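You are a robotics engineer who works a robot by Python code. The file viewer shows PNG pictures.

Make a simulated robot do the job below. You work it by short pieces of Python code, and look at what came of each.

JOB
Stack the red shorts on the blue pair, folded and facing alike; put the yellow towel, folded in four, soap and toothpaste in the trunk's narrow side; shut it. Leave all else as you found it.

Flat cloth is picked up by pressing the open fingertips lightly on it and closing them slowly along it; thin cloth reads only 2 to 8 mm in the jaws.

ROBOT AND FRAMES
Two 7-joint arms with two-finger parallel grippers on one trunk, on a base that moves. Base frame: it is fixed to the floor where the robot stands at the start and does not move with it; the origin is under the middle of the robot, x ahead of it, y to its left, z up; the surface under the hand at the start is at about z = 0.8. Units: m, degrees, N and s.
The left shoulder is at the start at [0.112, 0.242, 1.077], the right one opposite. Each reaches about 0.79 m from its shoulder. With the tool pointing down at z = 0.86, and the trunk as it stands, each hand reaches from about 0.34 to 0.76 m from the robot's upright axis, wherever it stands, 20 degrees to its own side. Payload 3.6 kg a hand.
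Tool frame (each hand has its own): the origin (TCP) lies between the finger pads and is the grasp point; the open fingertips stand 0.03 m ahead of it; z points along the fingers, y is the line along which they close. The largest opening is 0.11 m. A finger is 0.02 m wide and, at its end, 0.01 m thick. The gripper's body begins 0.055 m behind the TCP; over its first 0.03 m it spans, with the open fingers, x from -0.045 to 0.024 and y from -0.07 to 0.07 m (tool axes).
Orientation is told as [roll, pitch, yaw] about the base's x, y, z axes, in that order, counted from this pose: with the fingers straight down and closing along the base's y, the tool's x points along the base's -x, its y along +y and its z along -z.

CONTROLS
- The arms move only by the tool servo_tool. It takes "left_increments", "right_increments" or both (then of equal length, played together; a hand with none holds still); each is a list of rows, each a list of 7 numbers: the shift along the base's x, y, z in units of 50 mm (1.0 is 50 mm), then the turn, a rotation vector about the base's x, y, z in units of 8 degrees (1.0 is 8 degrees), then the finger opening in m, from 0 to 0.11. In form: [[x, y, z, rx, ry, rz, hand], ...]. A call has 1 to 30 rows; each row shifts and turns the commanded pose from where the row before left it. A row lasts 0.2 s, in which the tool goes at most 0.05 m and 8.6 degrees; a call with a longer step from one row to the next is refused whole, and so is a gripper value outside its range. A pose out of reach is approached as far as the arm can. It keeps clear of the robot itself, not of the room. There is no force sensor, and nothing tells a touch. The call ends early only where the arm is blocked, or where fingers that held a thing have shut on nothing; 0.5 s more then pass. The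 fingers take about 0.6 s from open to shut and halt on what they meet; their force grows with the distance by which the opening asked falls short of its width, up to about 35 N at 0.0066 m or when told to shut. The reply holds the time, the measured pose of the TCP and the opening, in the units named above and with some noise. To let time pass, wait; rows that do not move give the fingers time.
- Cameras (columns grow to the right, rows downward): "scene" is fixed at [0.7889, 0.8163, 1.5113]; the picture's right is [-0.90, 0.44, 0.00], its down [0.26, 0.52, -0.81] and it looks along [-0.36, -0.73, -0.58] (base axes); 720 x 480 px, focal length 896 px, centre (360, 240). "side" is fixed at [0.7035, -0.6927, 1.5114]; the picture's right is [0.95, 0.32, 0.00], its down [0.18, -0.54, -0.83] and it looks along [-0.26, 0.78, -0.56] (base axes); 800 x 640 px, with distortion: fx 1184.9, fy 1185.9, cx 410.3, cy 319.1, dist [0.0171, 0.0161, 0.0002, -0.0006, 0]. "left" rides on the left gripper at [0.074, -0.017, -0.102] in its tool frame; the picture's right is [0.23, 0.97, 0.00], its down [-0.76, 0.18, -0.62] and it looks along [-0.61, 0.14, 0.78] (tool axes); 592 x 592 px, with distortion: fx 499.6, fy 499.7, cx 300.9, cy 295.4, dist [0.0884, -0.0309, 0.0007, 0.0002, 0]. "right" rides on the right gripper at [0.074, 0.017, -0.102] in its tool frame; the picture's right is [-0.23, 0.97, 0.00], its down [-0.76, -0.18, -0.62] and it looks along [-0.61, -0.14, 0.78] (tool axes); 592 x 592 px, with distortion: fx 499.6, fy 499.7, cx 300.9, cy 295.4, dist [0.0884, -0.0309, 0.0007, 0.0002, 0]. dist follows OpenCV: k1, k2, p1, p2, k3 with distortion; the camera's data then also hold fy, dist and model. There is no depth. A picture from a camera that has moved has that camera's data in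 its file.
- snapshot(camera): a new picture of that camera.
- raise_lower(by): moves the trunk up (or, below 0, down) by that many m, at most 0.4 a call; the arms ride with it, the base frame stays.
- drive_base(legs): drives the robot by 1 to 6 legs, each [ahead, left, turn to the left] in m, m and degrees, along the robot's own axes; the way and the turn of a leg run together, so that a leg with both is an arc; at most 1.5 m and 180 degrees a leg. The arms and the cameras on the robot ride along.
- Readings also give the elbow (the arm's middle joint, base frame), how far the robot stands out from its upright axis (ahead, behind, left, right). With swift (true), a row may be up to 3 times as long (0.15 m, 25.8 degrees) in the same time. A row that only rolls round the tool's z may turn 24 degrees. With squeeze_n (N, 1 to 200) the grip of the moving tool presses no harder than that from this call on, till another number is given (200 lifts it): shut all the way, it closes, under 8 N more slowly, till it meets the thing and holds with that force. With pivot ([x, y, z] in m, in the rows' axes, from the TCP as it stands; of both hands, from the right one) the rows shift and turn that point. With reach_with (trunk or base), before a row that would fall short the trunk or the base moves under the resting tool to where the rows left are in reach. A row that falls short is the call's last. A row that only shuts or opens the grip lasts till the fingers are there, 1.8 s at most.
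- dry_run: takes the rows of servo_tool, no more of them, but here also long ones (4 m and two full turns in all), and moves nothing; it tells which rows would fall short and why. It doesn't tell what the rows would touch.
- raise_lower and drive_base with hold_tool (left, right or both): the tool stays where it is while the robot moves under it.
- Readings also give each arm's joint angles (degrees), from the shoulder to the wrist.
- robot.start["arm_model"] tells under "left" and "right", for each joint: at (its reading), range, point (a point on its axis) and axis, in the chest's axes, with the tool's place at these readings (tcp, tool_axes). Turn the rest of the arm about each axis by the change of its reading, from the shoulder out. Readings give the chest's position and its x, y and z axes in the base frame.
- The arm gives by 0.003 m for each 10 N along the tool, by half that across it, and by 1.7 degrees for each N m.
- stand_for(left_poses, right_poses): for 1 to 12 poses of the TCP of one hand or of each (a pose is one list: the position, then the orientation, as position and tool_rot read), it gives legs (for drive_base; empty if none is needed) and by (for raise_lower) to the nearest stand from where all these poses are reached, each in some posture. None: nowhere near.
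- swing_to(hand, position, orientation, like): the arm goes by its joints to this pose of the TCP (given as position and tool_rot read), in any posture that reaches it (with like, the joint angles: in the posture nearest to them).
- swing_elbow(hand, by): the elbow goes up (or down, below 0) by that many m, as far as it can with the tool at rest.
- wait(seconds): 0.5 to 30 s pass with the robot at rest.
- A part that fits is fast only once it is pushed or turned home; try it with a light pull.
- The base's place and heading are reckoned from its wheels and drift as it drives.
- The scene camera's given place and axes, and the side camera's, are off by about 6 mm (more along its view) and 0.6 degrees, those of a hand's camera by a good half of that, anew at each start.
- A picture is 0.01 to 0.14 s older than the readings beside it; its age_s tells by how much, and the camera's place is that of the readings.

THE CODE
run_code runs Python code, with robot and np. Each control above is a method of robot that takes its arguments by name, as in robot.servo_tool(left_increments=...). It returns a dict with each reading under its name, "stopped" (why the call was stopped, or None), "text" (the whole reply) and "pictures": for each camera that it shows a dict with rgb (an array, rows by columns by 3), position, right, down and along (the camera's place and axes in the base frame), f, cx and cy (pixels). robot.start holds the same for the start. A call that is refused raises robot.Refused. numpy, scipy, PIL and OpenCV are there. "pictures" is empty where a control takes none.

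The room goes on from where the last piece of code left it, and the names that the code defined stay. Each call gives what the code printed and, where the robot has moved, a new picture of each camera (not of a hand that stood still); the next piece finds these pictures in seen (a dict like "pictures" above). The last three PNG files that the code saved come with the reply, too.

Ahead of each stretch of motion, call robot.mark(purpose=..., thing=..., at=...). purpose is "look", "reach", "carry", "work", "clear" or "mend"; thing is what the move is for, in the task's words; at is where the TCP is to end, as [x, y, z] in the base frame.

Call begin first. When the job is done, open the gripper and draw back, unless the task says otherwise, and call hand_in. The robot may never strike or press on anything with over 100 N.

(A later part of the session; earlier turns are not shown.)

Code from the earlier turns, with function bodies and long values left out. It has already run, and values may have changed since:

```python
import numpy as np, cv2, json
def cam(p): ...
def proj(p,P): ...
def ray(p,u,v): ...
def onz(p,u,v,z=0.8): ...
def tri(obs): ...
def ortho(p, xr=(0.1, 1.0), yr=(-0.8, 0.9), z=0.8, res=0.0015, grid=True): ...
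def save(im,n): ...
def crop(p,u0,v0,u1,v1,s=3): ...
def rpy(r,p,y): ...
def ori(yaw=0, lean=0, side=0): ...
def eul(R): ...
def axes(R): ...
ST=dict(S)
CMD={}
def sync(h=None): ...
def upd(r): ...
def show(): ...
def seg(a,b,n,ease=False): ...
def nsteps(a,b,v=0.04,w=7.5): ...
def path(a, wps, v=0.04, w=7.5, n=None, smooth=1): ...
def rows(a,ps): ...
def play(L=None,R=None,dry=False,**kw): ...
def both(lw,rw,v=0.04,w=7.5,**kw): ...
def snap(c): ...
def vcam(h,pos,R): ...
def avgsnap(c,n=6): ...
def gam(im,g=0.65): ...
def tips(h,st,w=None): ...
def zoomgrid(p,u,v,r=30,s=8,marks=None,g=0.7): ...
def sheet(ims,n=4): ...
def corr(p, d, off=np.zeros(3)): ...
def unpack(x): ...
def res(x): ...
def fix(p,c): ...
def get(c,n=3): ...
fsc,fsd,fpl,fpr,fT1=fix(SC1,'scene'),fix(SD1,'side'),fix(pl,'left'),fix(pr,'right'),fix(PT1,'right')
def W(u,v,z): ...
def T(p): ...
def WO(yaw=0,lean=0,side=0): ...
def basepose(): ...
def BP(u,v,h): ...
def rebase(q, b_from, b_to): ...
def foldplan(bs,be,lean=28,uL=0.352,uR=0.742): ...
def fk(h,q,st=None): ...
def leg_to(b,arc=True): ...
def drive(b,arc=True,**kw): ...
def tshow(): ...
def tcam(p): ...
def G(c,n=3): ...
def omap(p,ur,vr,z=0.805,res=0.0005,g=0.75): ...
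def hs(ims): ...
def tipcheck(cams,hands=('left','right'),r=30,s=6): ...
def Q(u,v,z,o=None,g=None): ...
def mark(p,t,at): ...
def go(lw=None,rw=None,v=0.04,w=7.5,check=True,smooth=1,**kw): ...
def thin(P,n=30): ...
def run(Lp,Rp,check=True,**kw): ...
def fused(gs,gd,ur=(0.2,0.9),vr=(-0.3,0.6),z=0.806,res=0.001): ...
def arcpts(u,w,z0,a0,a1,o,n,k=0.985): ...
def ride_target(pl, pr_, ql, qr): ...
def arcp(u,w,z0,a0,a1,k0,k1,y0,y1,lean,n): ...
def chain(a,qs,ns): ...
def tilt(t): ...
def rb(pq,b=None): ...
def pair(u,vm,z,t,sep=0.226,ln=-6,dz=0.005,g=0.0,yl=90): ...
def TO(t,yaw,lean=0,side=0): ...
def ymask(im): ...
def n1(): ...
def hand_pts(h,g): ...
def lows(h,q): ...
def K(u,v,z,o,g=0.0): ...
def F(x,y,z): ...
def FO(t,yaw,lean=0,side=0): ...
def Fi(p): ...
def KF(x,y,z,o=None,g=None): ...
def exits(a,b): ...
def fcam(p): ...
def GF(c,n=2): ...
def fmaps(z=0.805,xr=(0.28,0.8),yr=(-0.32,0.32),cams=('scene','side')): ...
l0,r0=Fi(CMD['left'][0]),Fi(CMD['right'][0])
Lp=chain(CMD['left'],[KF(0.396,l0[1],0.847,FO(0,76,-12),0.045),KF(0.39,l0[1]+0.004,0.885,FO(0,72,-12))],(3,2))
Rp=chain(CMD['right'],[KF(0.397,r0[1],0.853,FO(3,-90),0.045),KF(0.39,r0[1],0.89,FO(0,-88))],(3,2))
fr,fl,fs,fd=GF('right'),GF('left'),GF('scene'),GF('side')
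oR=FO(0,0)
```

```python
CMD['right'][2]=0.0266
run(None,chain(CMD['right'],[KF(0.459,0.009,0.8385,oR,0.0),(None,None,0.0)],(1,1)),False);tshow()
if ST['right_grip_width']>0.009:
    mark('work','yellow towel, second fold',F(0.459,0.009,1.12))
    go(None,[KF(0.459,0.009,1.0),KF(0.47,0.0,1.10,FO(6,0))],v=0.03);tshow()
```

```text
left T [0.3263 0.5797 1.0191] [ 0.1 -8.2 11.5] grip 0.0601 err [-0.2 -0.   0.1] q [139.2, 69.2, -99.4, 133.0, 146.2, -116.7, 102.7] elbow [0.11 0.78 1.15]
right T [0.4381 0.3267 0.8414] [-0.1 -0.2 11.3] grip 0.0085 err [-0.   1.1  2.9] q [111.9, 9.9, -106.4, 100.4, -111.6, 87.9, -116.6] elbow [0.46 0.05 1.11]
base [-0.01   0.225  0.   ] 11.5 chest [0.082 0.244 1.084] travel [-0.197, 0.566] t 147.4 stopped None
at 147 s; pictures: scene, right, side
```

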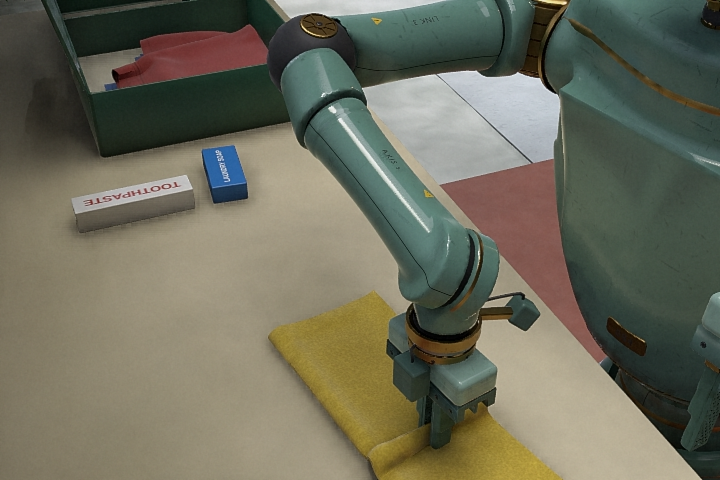

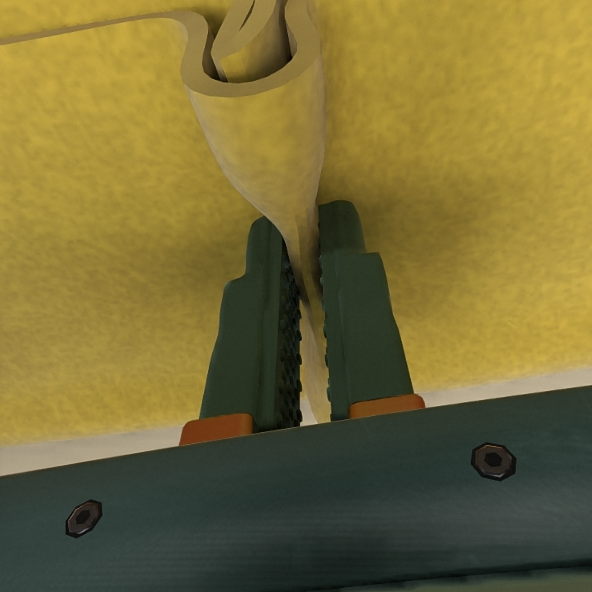

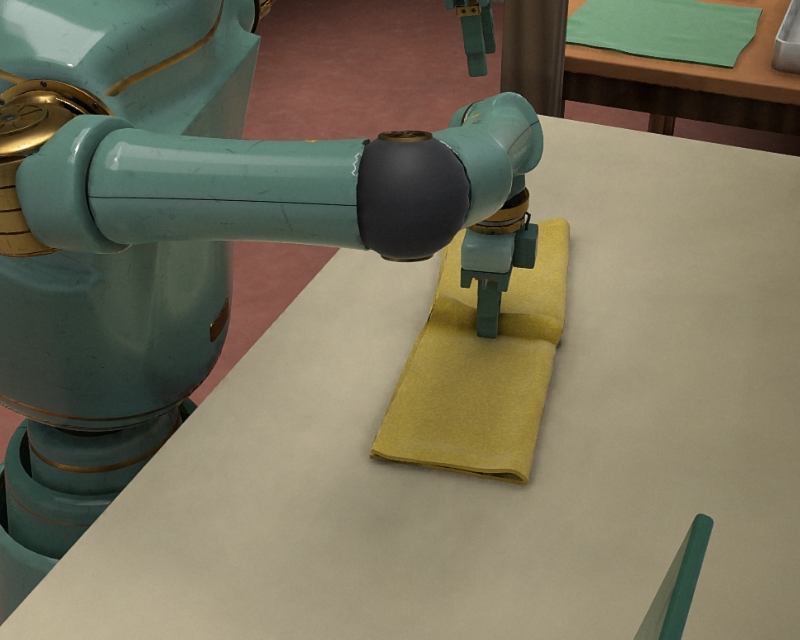

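```python
BN=BP(-0.02,-0.60,-15);VN=-0.838
car=rebase([W(0.50,VN,1.19),TO(22,-90),0.0],BN,basepose());print(T(car[0]),Fi(car[0]))
mark('work','yellow towel, second fold',car[0])
go(None,[KF(0.459,0.009,1.0),KF(0.465,0.0,1.09,FO(4,-10)),car],v=0.033,w=7.5);tshow()
```

```text
[0.56169333 0.24424616 1.19      ] [ 0.56388036 -0.09530444  1.19      ]
left T [0.3271 0.5799 1.0186] [ 0.1 -8.1 11.5] grip 0.0601 err [ 0.6  0.1 -0.4] q [139.3, 69.2, -99.4, 133.0, 146.3, -116.8, 102.7] elbow [0.11 0.78 1.15]
right T [0.5626 0.2435 1.1887] [ 22.   -0.1 -63.3] grip 0.008 err [ 0.9 -0.7 -1.3] q [145.4, 23.9, -95.7, 81.3, -105.4, 109.7, -82.0] elbow [ 0.39 -0.04  1.27]
base [-0.01   0.225  0.   ] 11.5 chest [0.083 0.244 1.083] travel [-0.197, 0.566] t 151.4 stopped None
at 151 s; pictures: scene, right, side
```

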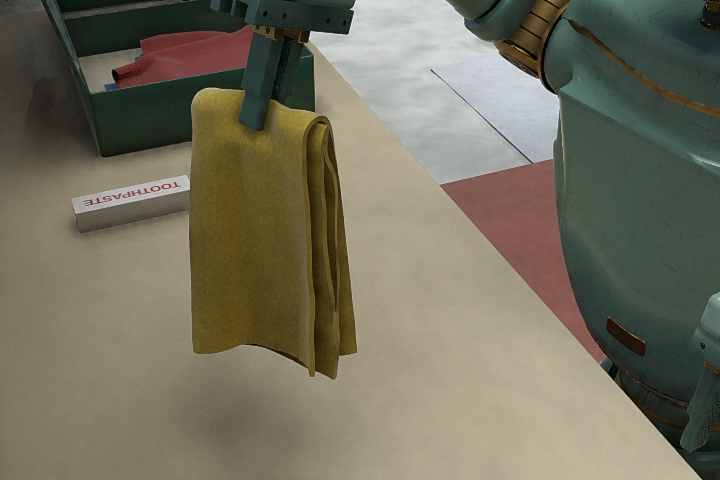

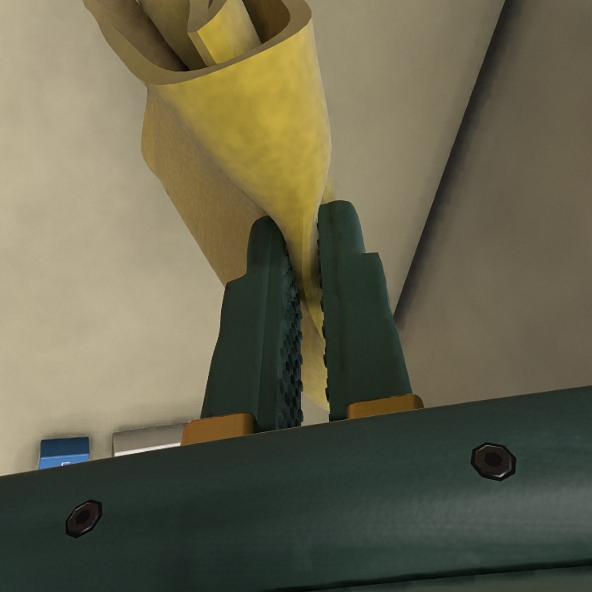

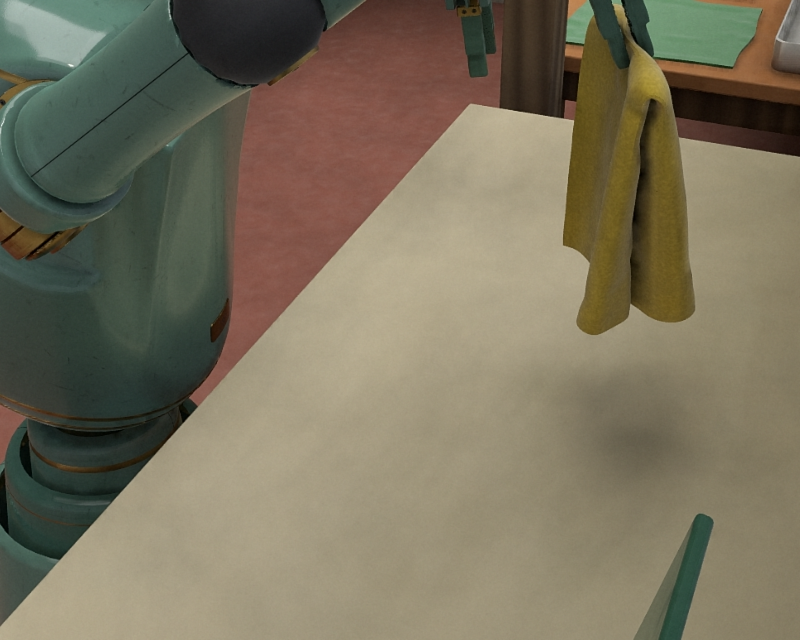

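```python
gs,gd=G('scene',1),G('side',1)
a=tri([(gs,357,352),(gd,564,245)]);b=tri([(gs,195,350),(gd,690,316)]);print(a,b)
def legs_via(bs):
    out=[];c=basepose()
    for b in bs:
        d=c[1].inv().apply(b[0]-c[0])[:2];th=(b[1]*c[1].inv()).as_rotvec()[2]
        if abs(th)>1e-4: d=np.linalg.solve(np.array([[np.sin(th),-(1-np.cos(th))],[1-np.cos(th),np.sin(th)]])/th,d)
        out.append([float(d[0]),float(d[1]),float(np.degrees(th))]);c=b
    return out
if min(a[0][2],b[0][2])>0.92:
    mark('carry','yellow towel',W(0.50,VN,1.19))
    lg=legs_via([BP(-0.025,-0.19,-2),BN]);print(lg)
    upd(robot.drive_base(legs=lg));sync();tshow()
    gl,gr=G('left'),G('right')
    save(hs([omap(gl,(0.25,0.8),(-0.7,-0.1),0.815,0.001),omap(gr,(0.25,0.8),(-1.15,-0.65),0.813,0.001)]),'o1.png')
```

```text
(array([0.50998806, 0.30654384, 0.9386569 ]), [0.0008, 0.0008]) (array([0.64489272, 0.23933395, 0.93213383]), [0.0, 0.0])
[[-0.04957844872152997, -0.4134943499836936, -13.500000000000002], [0.06568774839891248, -0.405626972866681, -13.0]]
left T [ 0.4459 -0.4336  1.0188] [  0.1  -8.1 -15.3] grip 0.0601 err [0. 0. 0.] q [139.3, 69.2, -99.4, 133.0, 146.3, -116.7, 102.7] elbow [ 0.34 -0.15  1.15]
right T [ 0.5036 -0.8395  1.189 ] [ 22.2  -0.1 -90.3] grip 0.008 err [0. 0. 0.] q [145.4, 24.0, -95.6, 81.6, -105.5, 109.6, -81.6] elbow [ 0.22 -1.02  1.27]
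base [-0.016 -0.601  0.   ] -15.4 chest [ 0.076 -0.623  1.084] travel [-0.197, 0.566] t 159.1 stopped None
at 159 s; pictures: scene, right, left, side, o1.png
```

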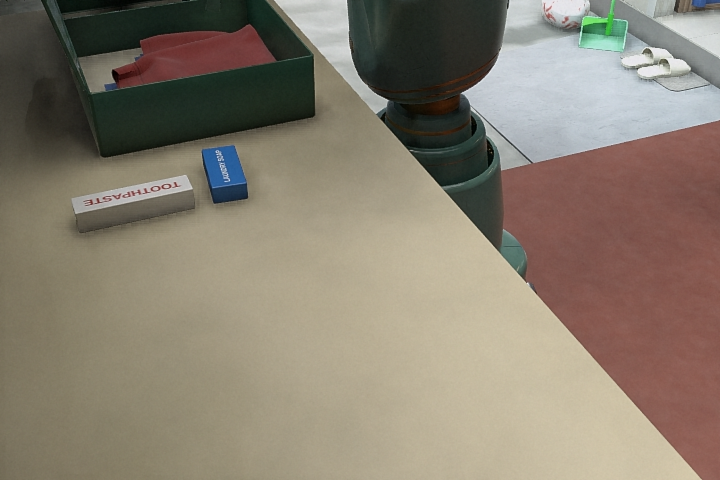

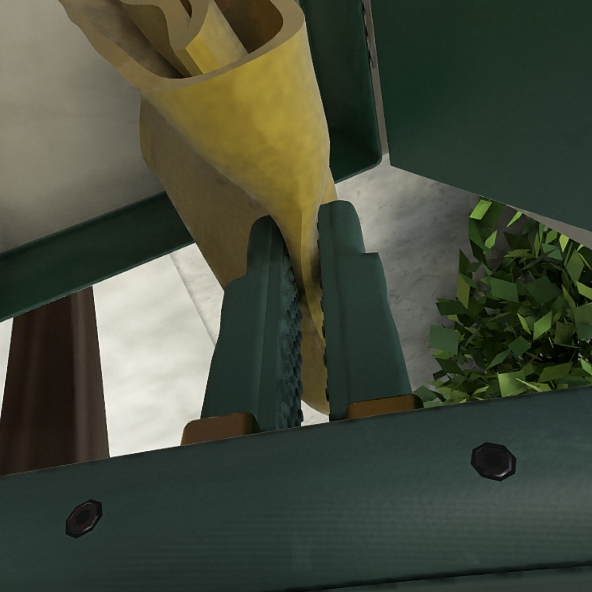

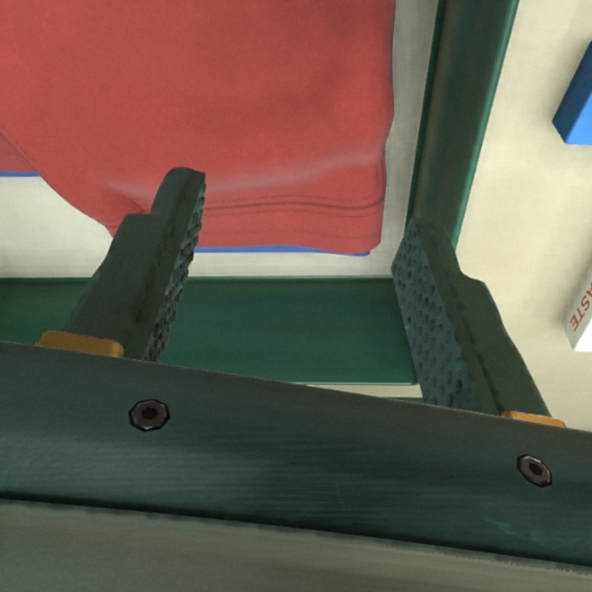

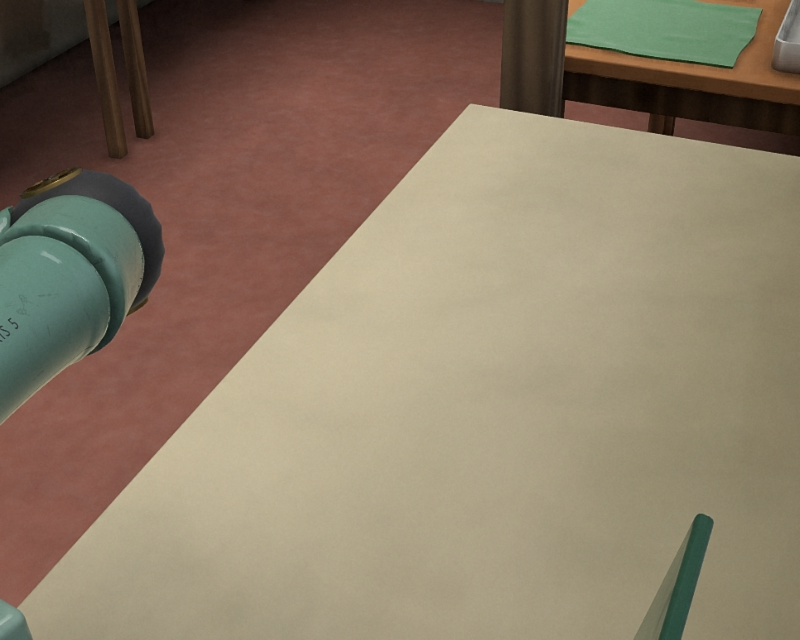

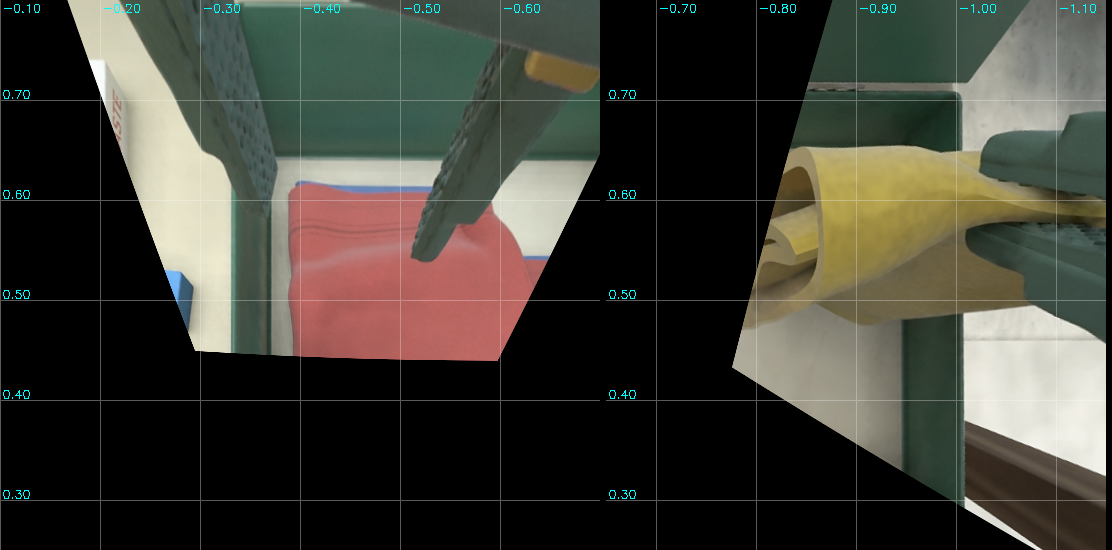

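```python
PR_post=gr
for u,v in((93,290),(108,455),(12,320),(1,420)):
    c,r=ray(gr,u,v);print(c.round(3),'az',round(np.degrees(np.arctan2(r[1],r[0])),1))
def test_stand(bb):
    b=BP(*bb);cur=basepose()
    seqs=[[W(0.50,VN,1.19),TO(22,-90),0],[W(0.585,VN,1.13),TO(22,-90),0],[W(0.585,VN,1.06),TO(22,-90),0],[W(0.47,VN,0.97),TO(10,-90),0],[W(0.35,VN,0.87),TO(0,-90),0],[W(0.4,VN,1.0),TO(0,-70),0],
      [W(0.5,-0.23,0.98),TO(0,-90),0.08],[W(0.5,-0.23,0.835),TO(0,-90),0.08],[W(0.5,-0.23,0.98),TO(0,-90),0.08],[W(0.5,-0.8,0.98),TO(0,-90),0.08],[W(0.6,-0.25,0.98),WO(0,15),0.08],[W(0.62,-0.205,0.838),WO(0,20),0.08]]
    return play(None,chain(CMD['right'],[rebase(q,b,cur) for q in seqs],(2,)*12),dry=True)['text']
for bb in((-0.01,-0.38,12),(-0.01,-0.37,16),(-0.01,-0.33,10),(0,-0.35,14)):
    print(bb,test_stand(bb)[:260])
```

```text
[ 0.482 -0.763  1.284] az -112.4
[ 0.482 -0.763  1.284] az -112.2
[ 0.482 -0.763  1.284] az -125.9
[ 0.482 -0.763  1.284] az -125.4
(-0.01, -0.38, 12) right hand would fall short: row 2 (row 2: joint 1, 6 at its end (1 is at the shoulder); short by 0.023 m and 1.0 degrees; another posture of the arm reaches the last pose; with reach_with the robot looks for a place from which the rows are in reach)
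(-0.01, -0.37, 16) right hand would fall short: row 2, 3 (row 2: joint 1, 6 at its end (1 is at the shoulder); short by 0.113 m and 6.0 degrees; another posture of the arm reaches the last pose; with reach_with the robot looks for a place from which the rows are in reach)
(-0.01, -0.33, 10) every row is in reach
(0, -0.35, 14) right hand would fall short: row 2, 3 (row 2: joint 1, 6 at its end (1 is at the shoulder); short by 0.106 m and 6.0 degrees; another posture of the arm reaches the last pose; with reach_with the robot looks for a place from which the rows are in reach)
at 161 s; pictures: scene, side
```

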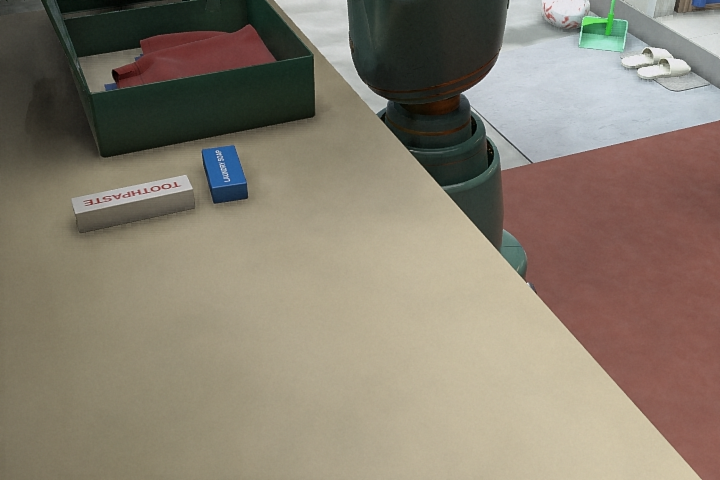

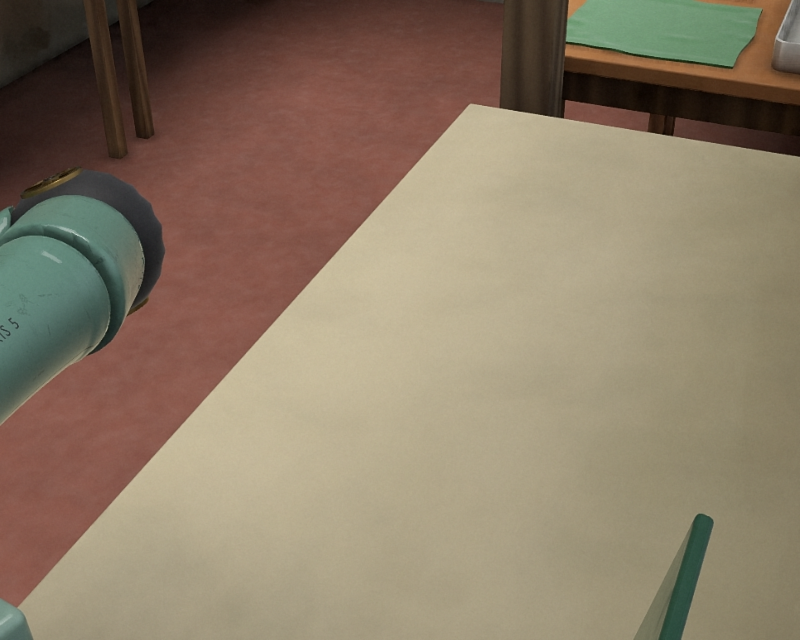

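```python
B3=BP(-0.01,-0.335,10)
mark('mend','yellow towel, keep the elbow clear of the post',W(0.50,VN,1.19))
drive(B3,hold_tool='right');tshow()
gr=G('right');save(omap(gr,(0.25,0.8),(-1.15,-0.65),0.813,0.001),'o1.png')
```

```text
leg [-6.00e-03  2.68e-01  2.54e+01] now [-0.0077 -0.3353  0.    ] 10.0 wanted [-0.01  -0.335  0.   ] 10.0 None
left T [0.3384 0.0088 1.0194] [ 0.2 -8.1  9.8] grip 0.0601 err [0. 0. 0.] q [139.3, 69.2, -99.4, 133.0, 146.3, -116.7, 102.7] elbow [0.13 0.22 1.15]
right T [ 0.5012 -0.8444  1.1892] [ 22.1  -0.1 -90.5] grip 0.008 err [0. 0. 0.] q [170.9, 80.1, -108.0, 79.9, -160.6, 158.1, -151.9] elbow [ 0.24 -0.84  1.15]
base [-0.008 -0.335  0.   ] 10.0 chest [ 0.084 -0.319  1.084] travel [-0.197, 0.566] t 166.6 stopped None
at 167 s; pictures: scene, right, left, side, o1.png
```

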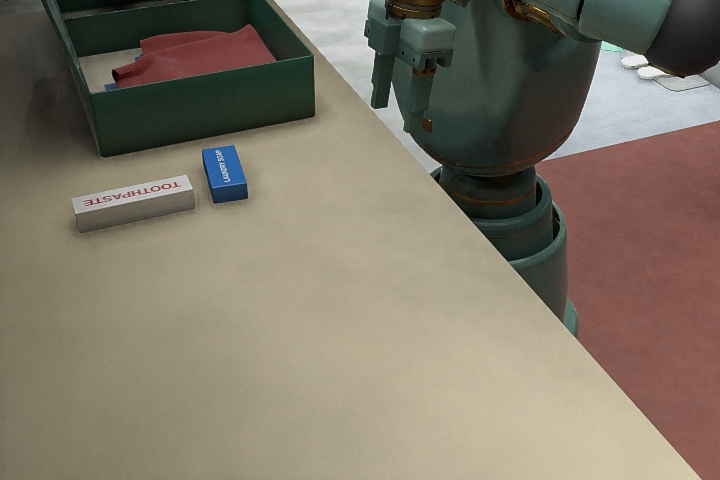

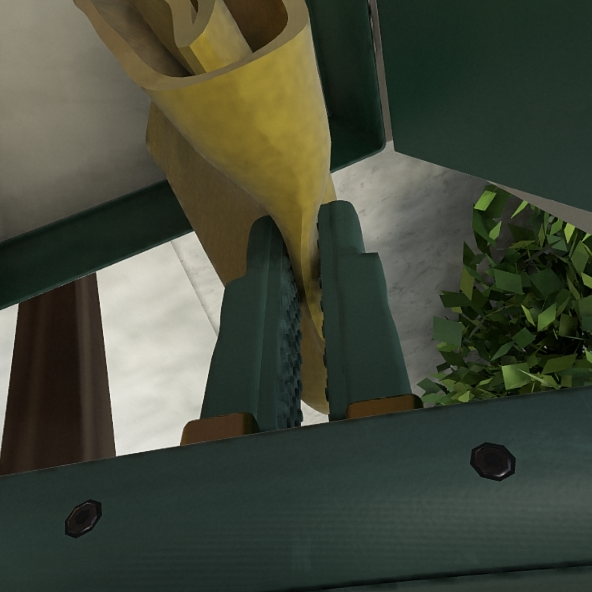

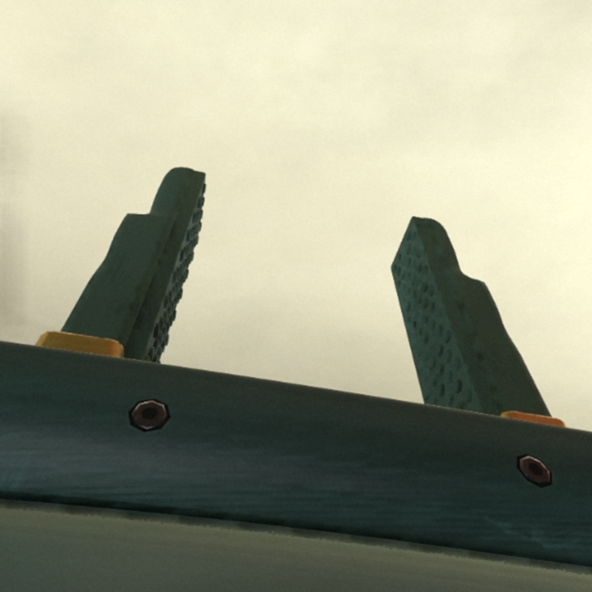

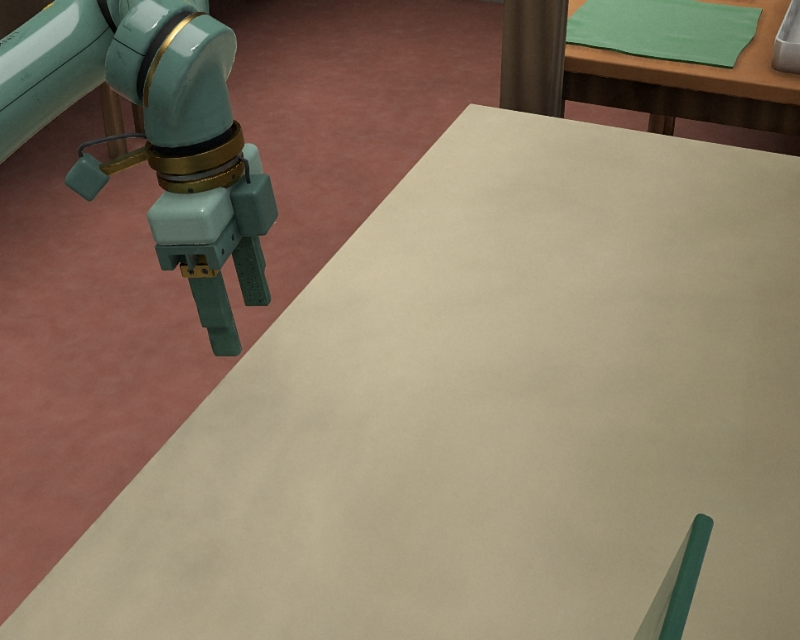

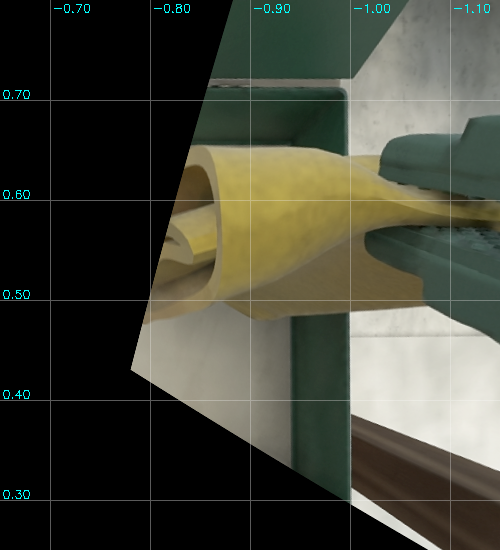

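```python
VN=-0.836
mark('carry','yellow towel into the narrow side',W(0.352,VN,0.868))
wp=[Q(0.56,VN,1.165,TO(22,-90)),Q(0.595,VN,1.11),Q(0.596,VN,1.066),Q(0.525,VN,1.054,TO(18,-90)),Q(0.46,VN,0.995,TO(13,-90))]
Rp=chain(CMD['right'],wp,(3,3,3,3,4))
Rq=chain(Rp[-1],[Q(0.39,VN,0.925,TO(6,-90)),Q(0.352,VN,0.872,TO(0,-90))],(4,3))
print(play(None,Rp+Rq,dry=True)['text'])
run(None,Rp);tshow()
gr=G('right');save(omap(gr,(0.25,0.8),(-1.05,-0.65),0.82,0.0008),'o1.png')
```

```text
every row is in reach
left T [0.3383 0.009  1.0195] [ 0.2 -8.1  9.8] grip 0.0601 err [-0.1  0.2  0.1] q [139.5, 69.2, -99.3, 133.0, 146.6, -116.9, 102.8] elbow [0.13 0.22 1.15]
right T [ 0.4591 -0.8358  0.9948] [ 13.5   0.1 -90.3] grip 0.008 err [-0.9  0.2 -0.2] q [136.2, 104.4, -94.8, 107.2, -140.1, 130.3, -125.0] elbow [ 0.16 -0.87  1.05]
base [-0.008 -0.335  0.   ] 10.0 chest [ 0.084 -0.319  1.083] travel [-0.197, 0.566] t 170.5 stopped None
at 171 s; pictures: scene, right, side, o1.png
```

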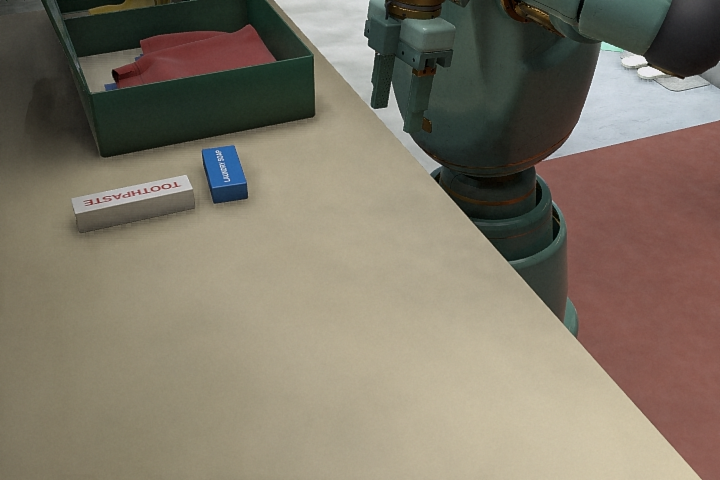

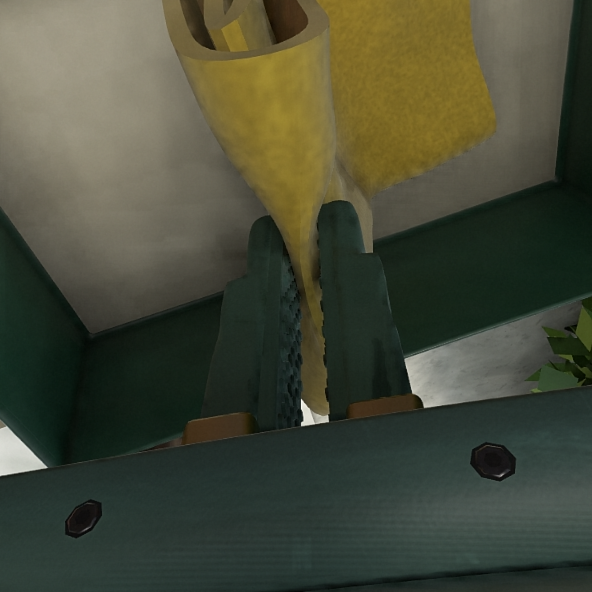

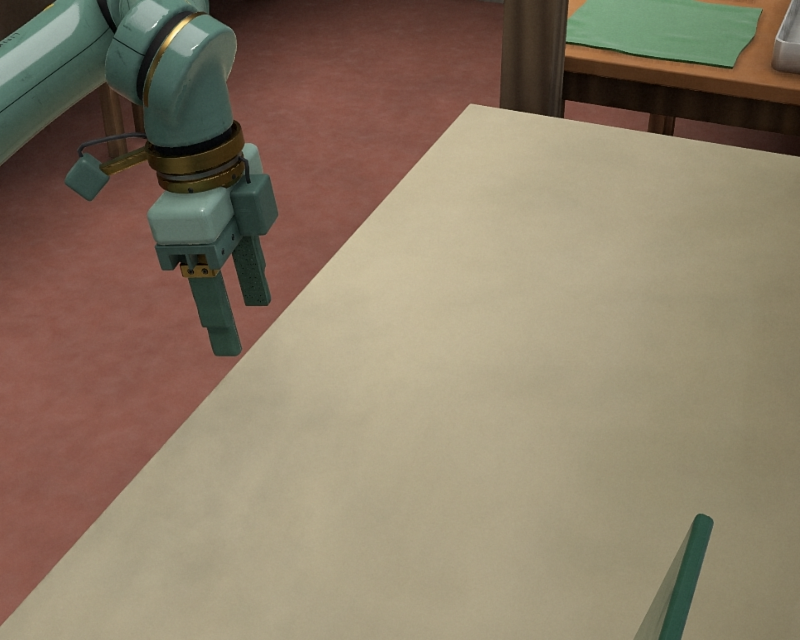

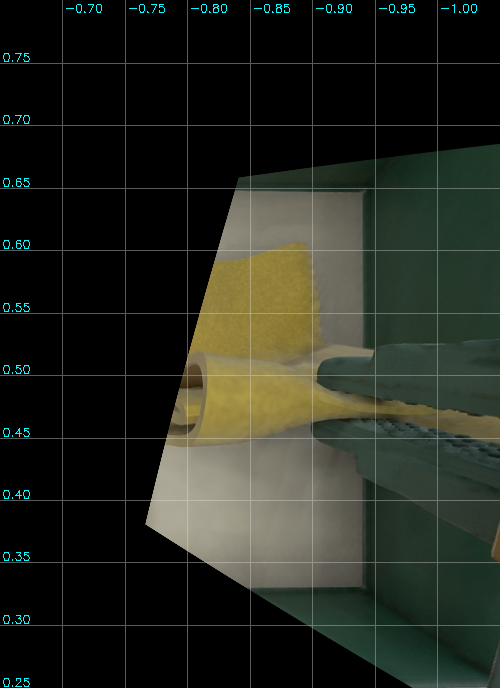

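```python
Rq=chain(CMD['right'],[Q(0.40,VN,0.935,TO(7,-90)),Q(0.366,VN,0.895,TO(2,-90)),Q(0.364,VN,0.874,TO(0,-90))],(4,3,2))
run(None,Rq);tshow()
```

```text
left T [0.3383 0.009  1.0193] [ 0.1 -8.1  9.8] grip 0.0601 err [-0.1  0.2 -0.1] q [139.4, 69.2, -99.3, 133.0, 146.5, -116.9, 102.8] elbow [0.13 0.22 1.15]
right T [ 0.3634 -0.8361  0.8746] [  0.1   0.2 -90. ] grip 0.0079 err [-0.6 -0.1  0.6] q [126.8, 119.8, -104.6, 118.4, -139.6, 122.8, -123.1] elbow [ 0.08 -0.86  1.02]
base [-0.008 -0.335  0.   ] 10.0 chest [ 0.084 -0.319  1.083] travel [-0.197, 0.566] t 173.4 stopped None
at 173 s; pictures: scene, right, side
```

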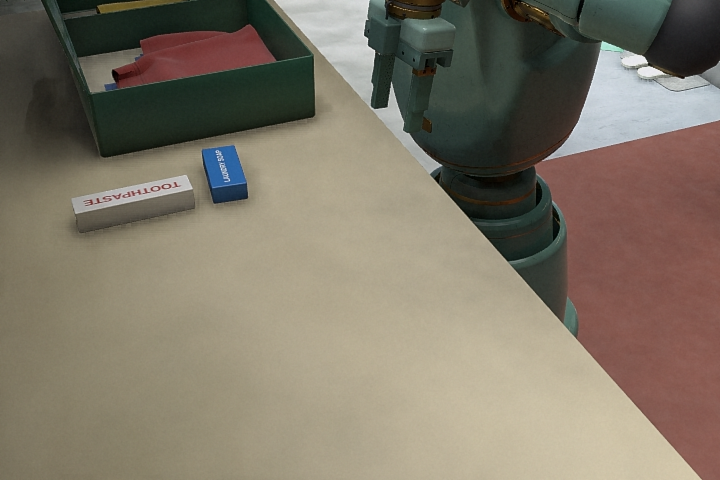

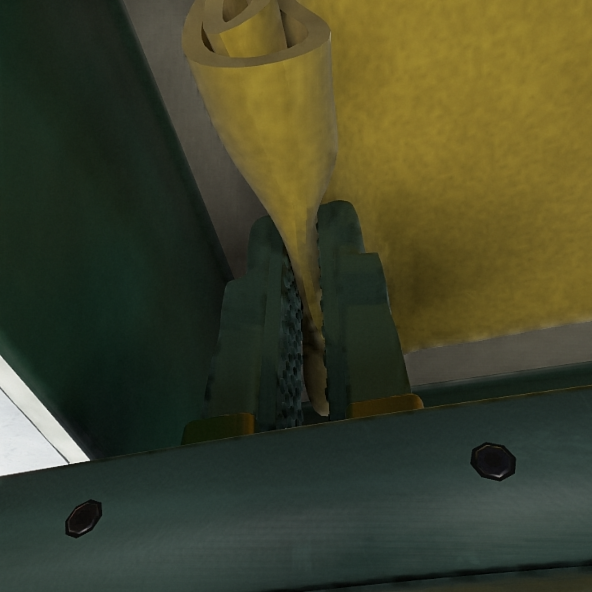

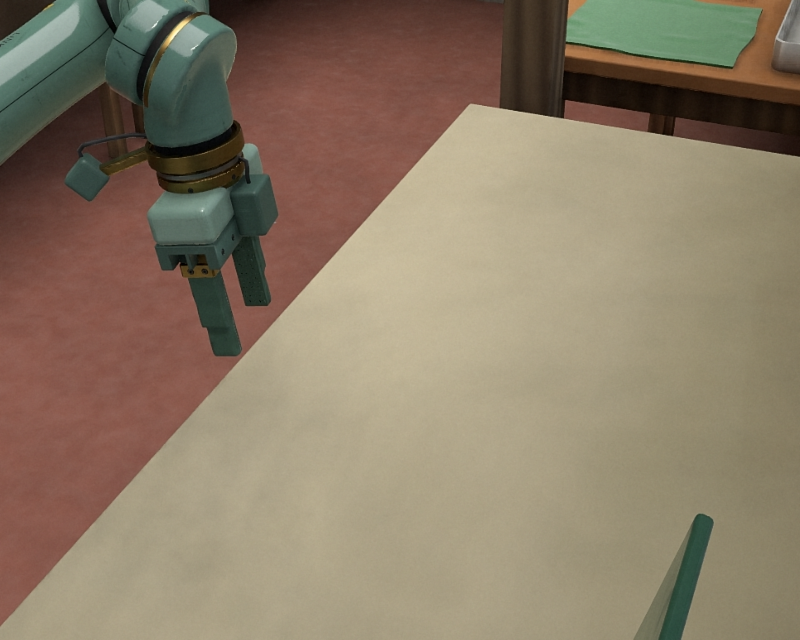

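```python
mark('clear','yellow towel',W(0.47,-0.72,1.04))
Rp=chain(CMD['right'],[Q(0.369,VN,0.874,None,0.036),Q(0.37,VN,0.91)],(2,2))
Rp+=path(Rp[-1],[Q(0.375,VN+0.01,0.97,None,0.05),Q(0.47,-0.72,1.05,TO(0,-90),0.085)],v=0.045)
run(None,Rp);tshow()
gr=G('right',4);PTW=gr;save(omap(gr,(0.28,0.7),(-1.0,-0.62),0.828,0.0005,0.6),'o1.png')
```

```text
left T [0.3383 0.009  1.0193] [ 0.2 -8.1  9.8] grip 0.0601 err [-0.1  0.2 -0.1] q [139.3, 69.2, -99.3, 133.0, 146.3, -116.8, 102.8] elbow [0.13 0.22 1.15]
right T [ 0.4704 -0.7194  1.051 ] [  0.    0.1 -90. ] grip 0.0854 err [0.4 0.6 1. ] q [113.7, 84.2, -68.3, 108.0, -154.5, 165.7, -129.1] elbow [ 0.25 -0.85  1.1 ]
base [-0.008 -0.335  0.   ] 10.0 chest [ 0.084 -0.319  1.084] travel [-0.197, 0.566] t 175.9 stopped None
at 176 s; pictures: scene, right, side, o1.png
```

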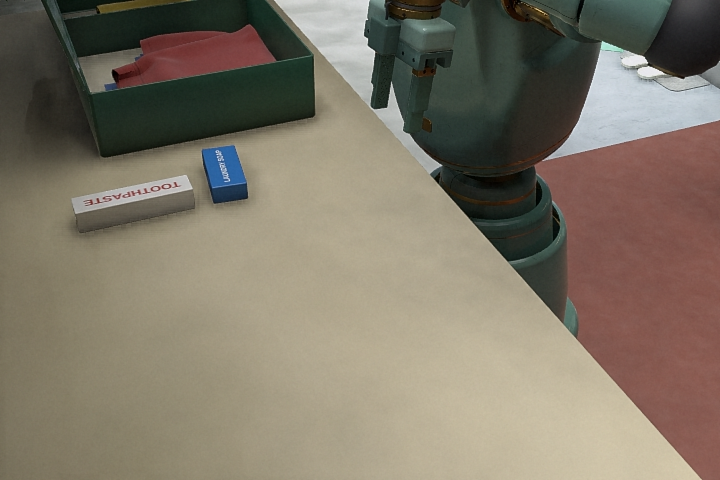

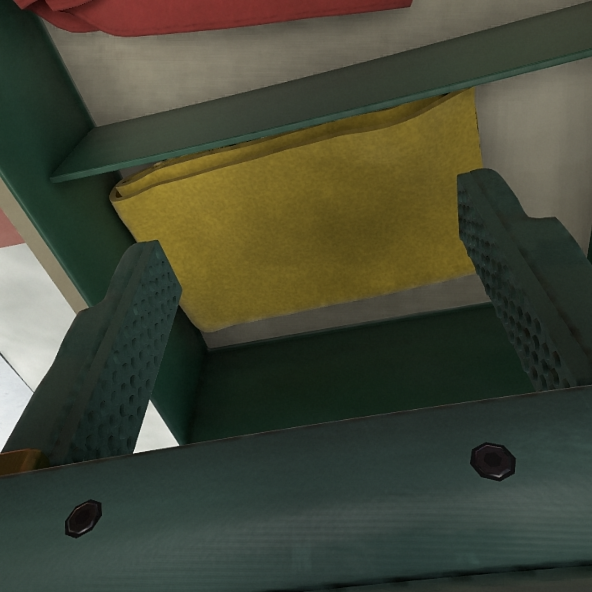

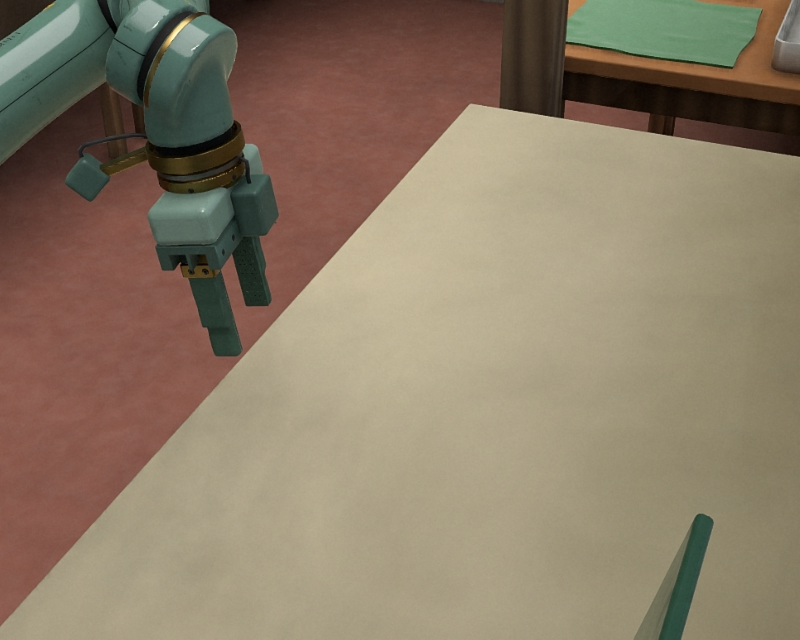

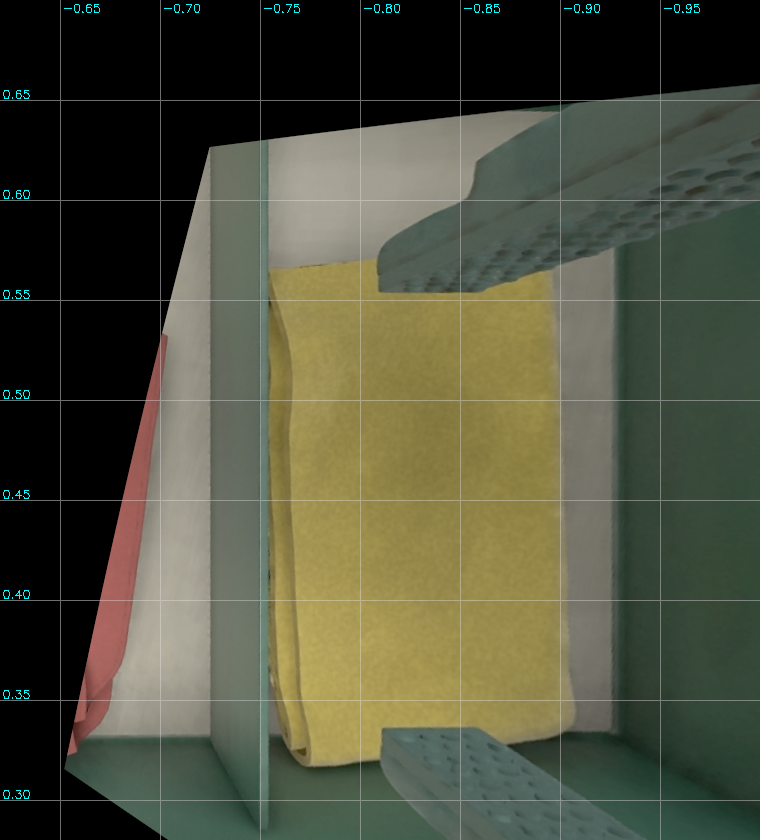

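```python
SCt=tcam(fsc)
sp=np.array([onz(SCt,u,v,0.829) for u,v in((246,182),(211.7,187.3),(201.5,149),(234,144.7))]);print(sp.round(3),sp.mean(0))
mark('reach','soap',W(0.50,-0.233,0.838))
go(None,[Q(0.49,-0.40,1.03,WO(-95),0.07),Q(0.503,-0.235,0.93,WO(-97),0.068)],v=0.045);tshow()
gr=G('right',3);save(omap(gr,(0.42,0.62),(-0.36,-0.14),0.832,0.0003,0.7),'o1.png')
```

```text
[[ 0.477 -0.179  0.829]
 [ 0.526 -0.184  0.829]
 [ 0.512 -0.292  0.829]
 [ 0.464 -0.286  0.829]] [ 0.49485531 -0.23538231  0.829     ]
left T [0.3386 0.0091 1.0192] [ 0.2 -8.1  9.8] grip 0.0601 err [ 0.2  0.3 -0.2] q [139.5, 69.2, -99.5, 133.0, 146.3, -116.7, 102.7] elbow [0.13 0.22 1.15]
right T [ 0.5022 -0.2347  0.93  ] [ -0.1   0.  -96.7] grip 0.0684 err [-0.8  0.3  0. ] q [100.9, 8.0, -77.3, 85.3, -140.1, 127.3, -42.2] elbow [ 0.45 -0.52  1.06]
base [-0.008 -0.335  0.   ] 10.0 chest [ 0.084 -0.319  1.084] travel [-0.197, 0.566] t 178.8 stopped None
at 179 s; pictures: scene, right, side, o1.png
```

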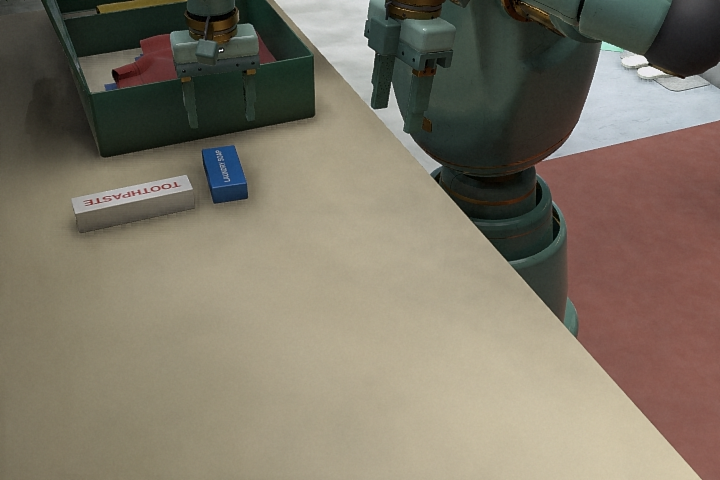

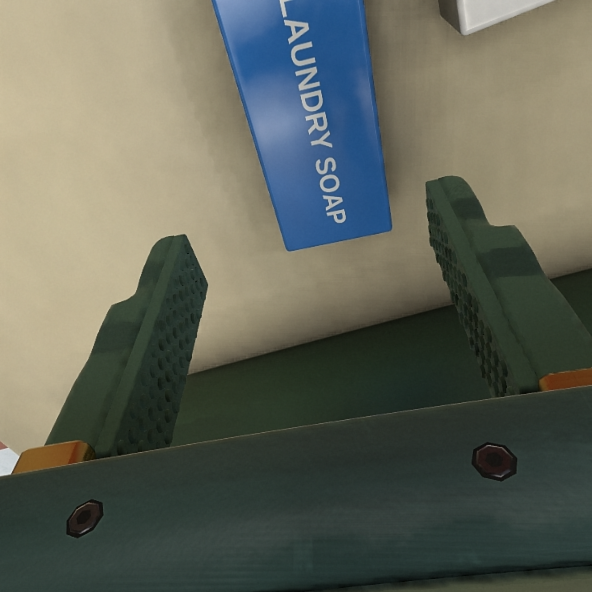

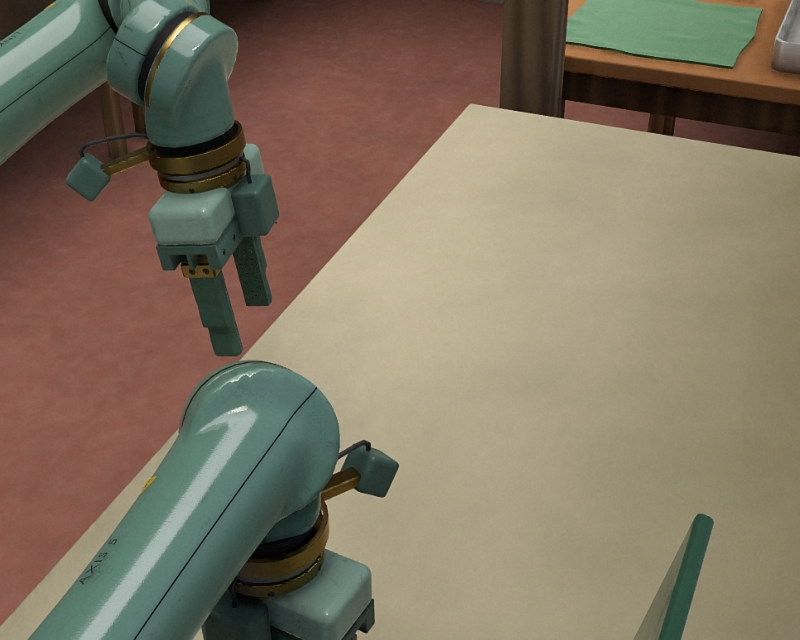

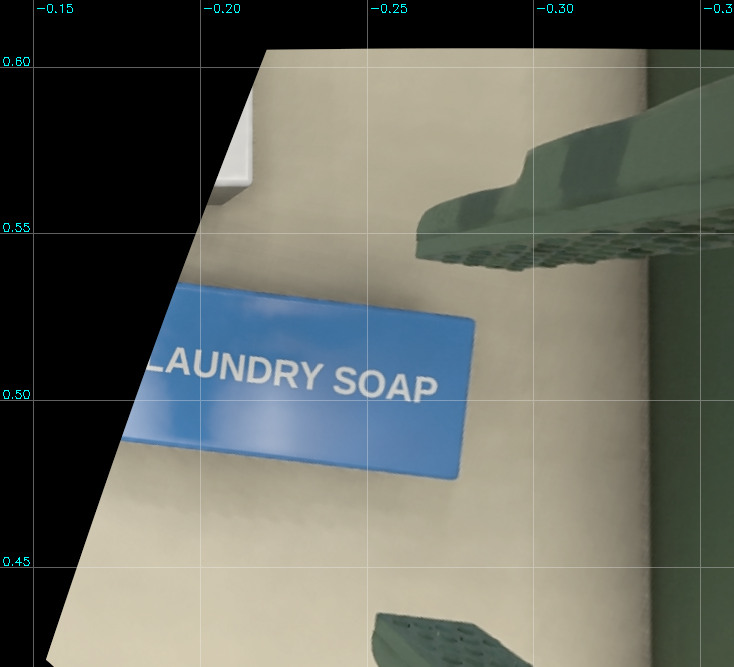

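```python
run(None,chain(CMD['right'],[Q(0.507,-0.227,0.875,WO(-96.5),0.068),Q(0.507,-0.227,0.841)],(2,2)))
run(None,chain(CMD['right'],[(None,None,0.0)],(1,)),False,squeeze_n=18);tshow()
```

```text
left T [0.3383 0.0097 1.0188] [ 0.1 -8.1  9.8] grip 0.0601 err [-0.1  0.9 -0.6] q [139.4, 69.2, -99.5, 133.0, 146.2, -116.6, 102.7] elbow [0.13 0.22 1.15]
right T [ 0.5067 -0.2266  0.8407] [ -0.2   0.  -96.3] grip 0.0497 err [-0.3  0.4 -0.3] q [92.3, 7.0, -82.2, 82.3, -141.5, 115.8, -38.4] elbow [ 0.45 -0.51  1.02]
base [-0.008 -0.335  0.   ] 10.0 chest [ 0.084 -0.318  1.084] travel [-0.197, 0.566] t 181.4 stopped None
at 181 s; pictures: scene, right, side
```

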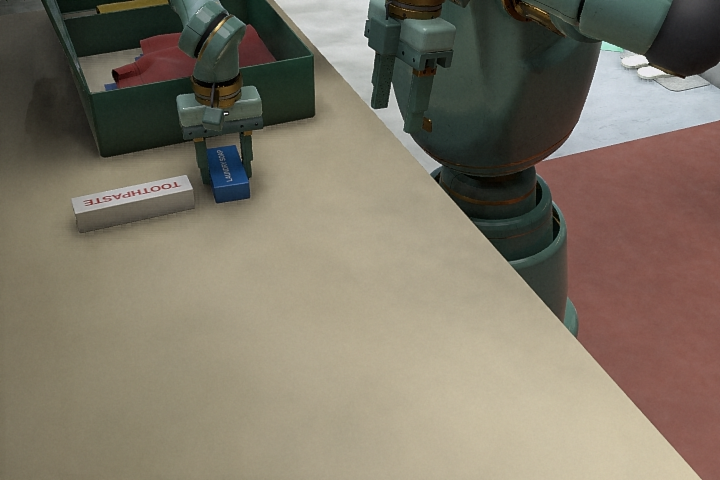

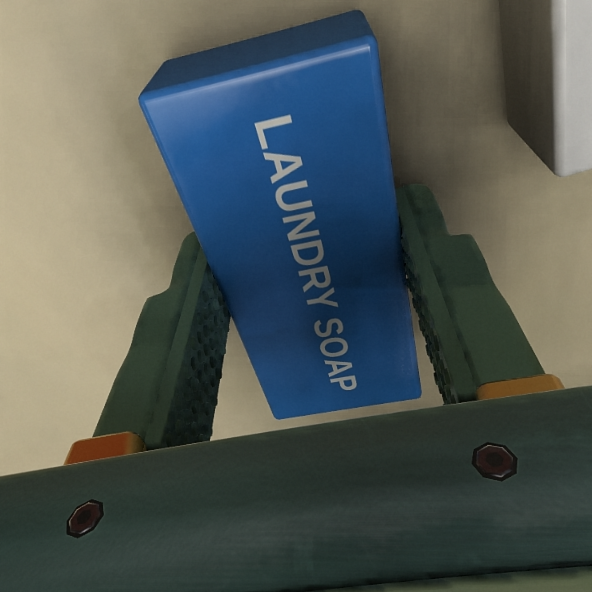

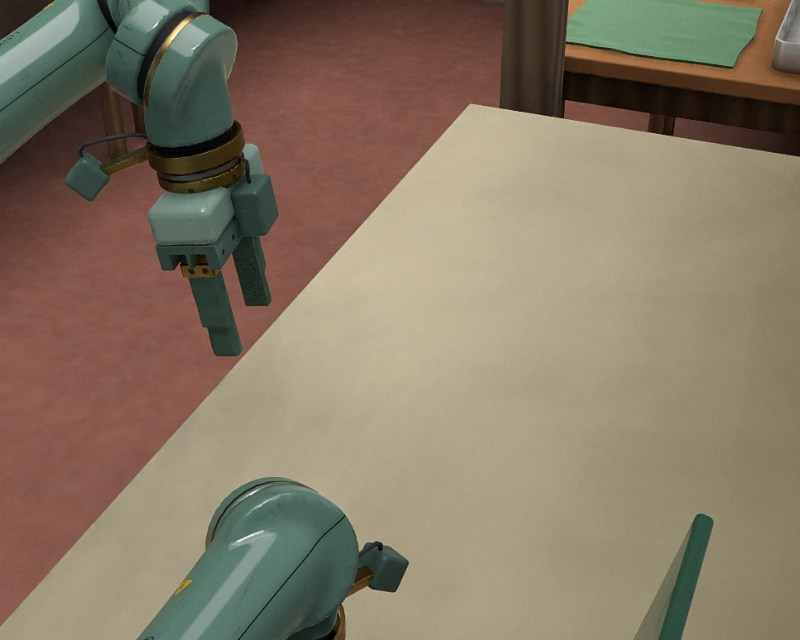

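```python
mark('carry','soap into the narrow side',W(0.42,-0.833,0.868))
Rp=path(CMD['right'],[Q(0.505,-0.23,0.95),Q(0.50,-0.30,0.995),Q(0.44,-0.78,0.995,WO(-90)),Q(0.42,-0.833,0.97),Q(0.42,-0.833,0.89)],v=0.045)
Rp+=chain(Rp[-1],[Q(0.42,-0.833,0.867)],(3,))
run(None,Rp);tshow()
```

```text
left T [0.3386 0.0089 1.019 ] [ 0.2 -8.1  9.8] grip 0.0601 err [ 0.2  0.1 -0.4] q [139.2, 69.2, -99.6, 133.1, 146.0, -116.5, 102.6] elbow [0.13 0.22 1.15]
right T [ 0.4197 -0.8329  0.8667] [  0.1   0.2 -90.1] grip 0.0496 err [-0.3  0.1 -0.3] q [115.6, 107.8, -102.0, 109.8, -128.4, 108.7, -112.5] elbow [ 0.13 -0.87  1.06]
base [-0.008 -0.335  0.   ] 10.0 chest [ 0.083 -0.319  1.085] travel [-0.197, 0.566] t 186.2 stopped None
at 186 s; pictures: scene, right, side
```

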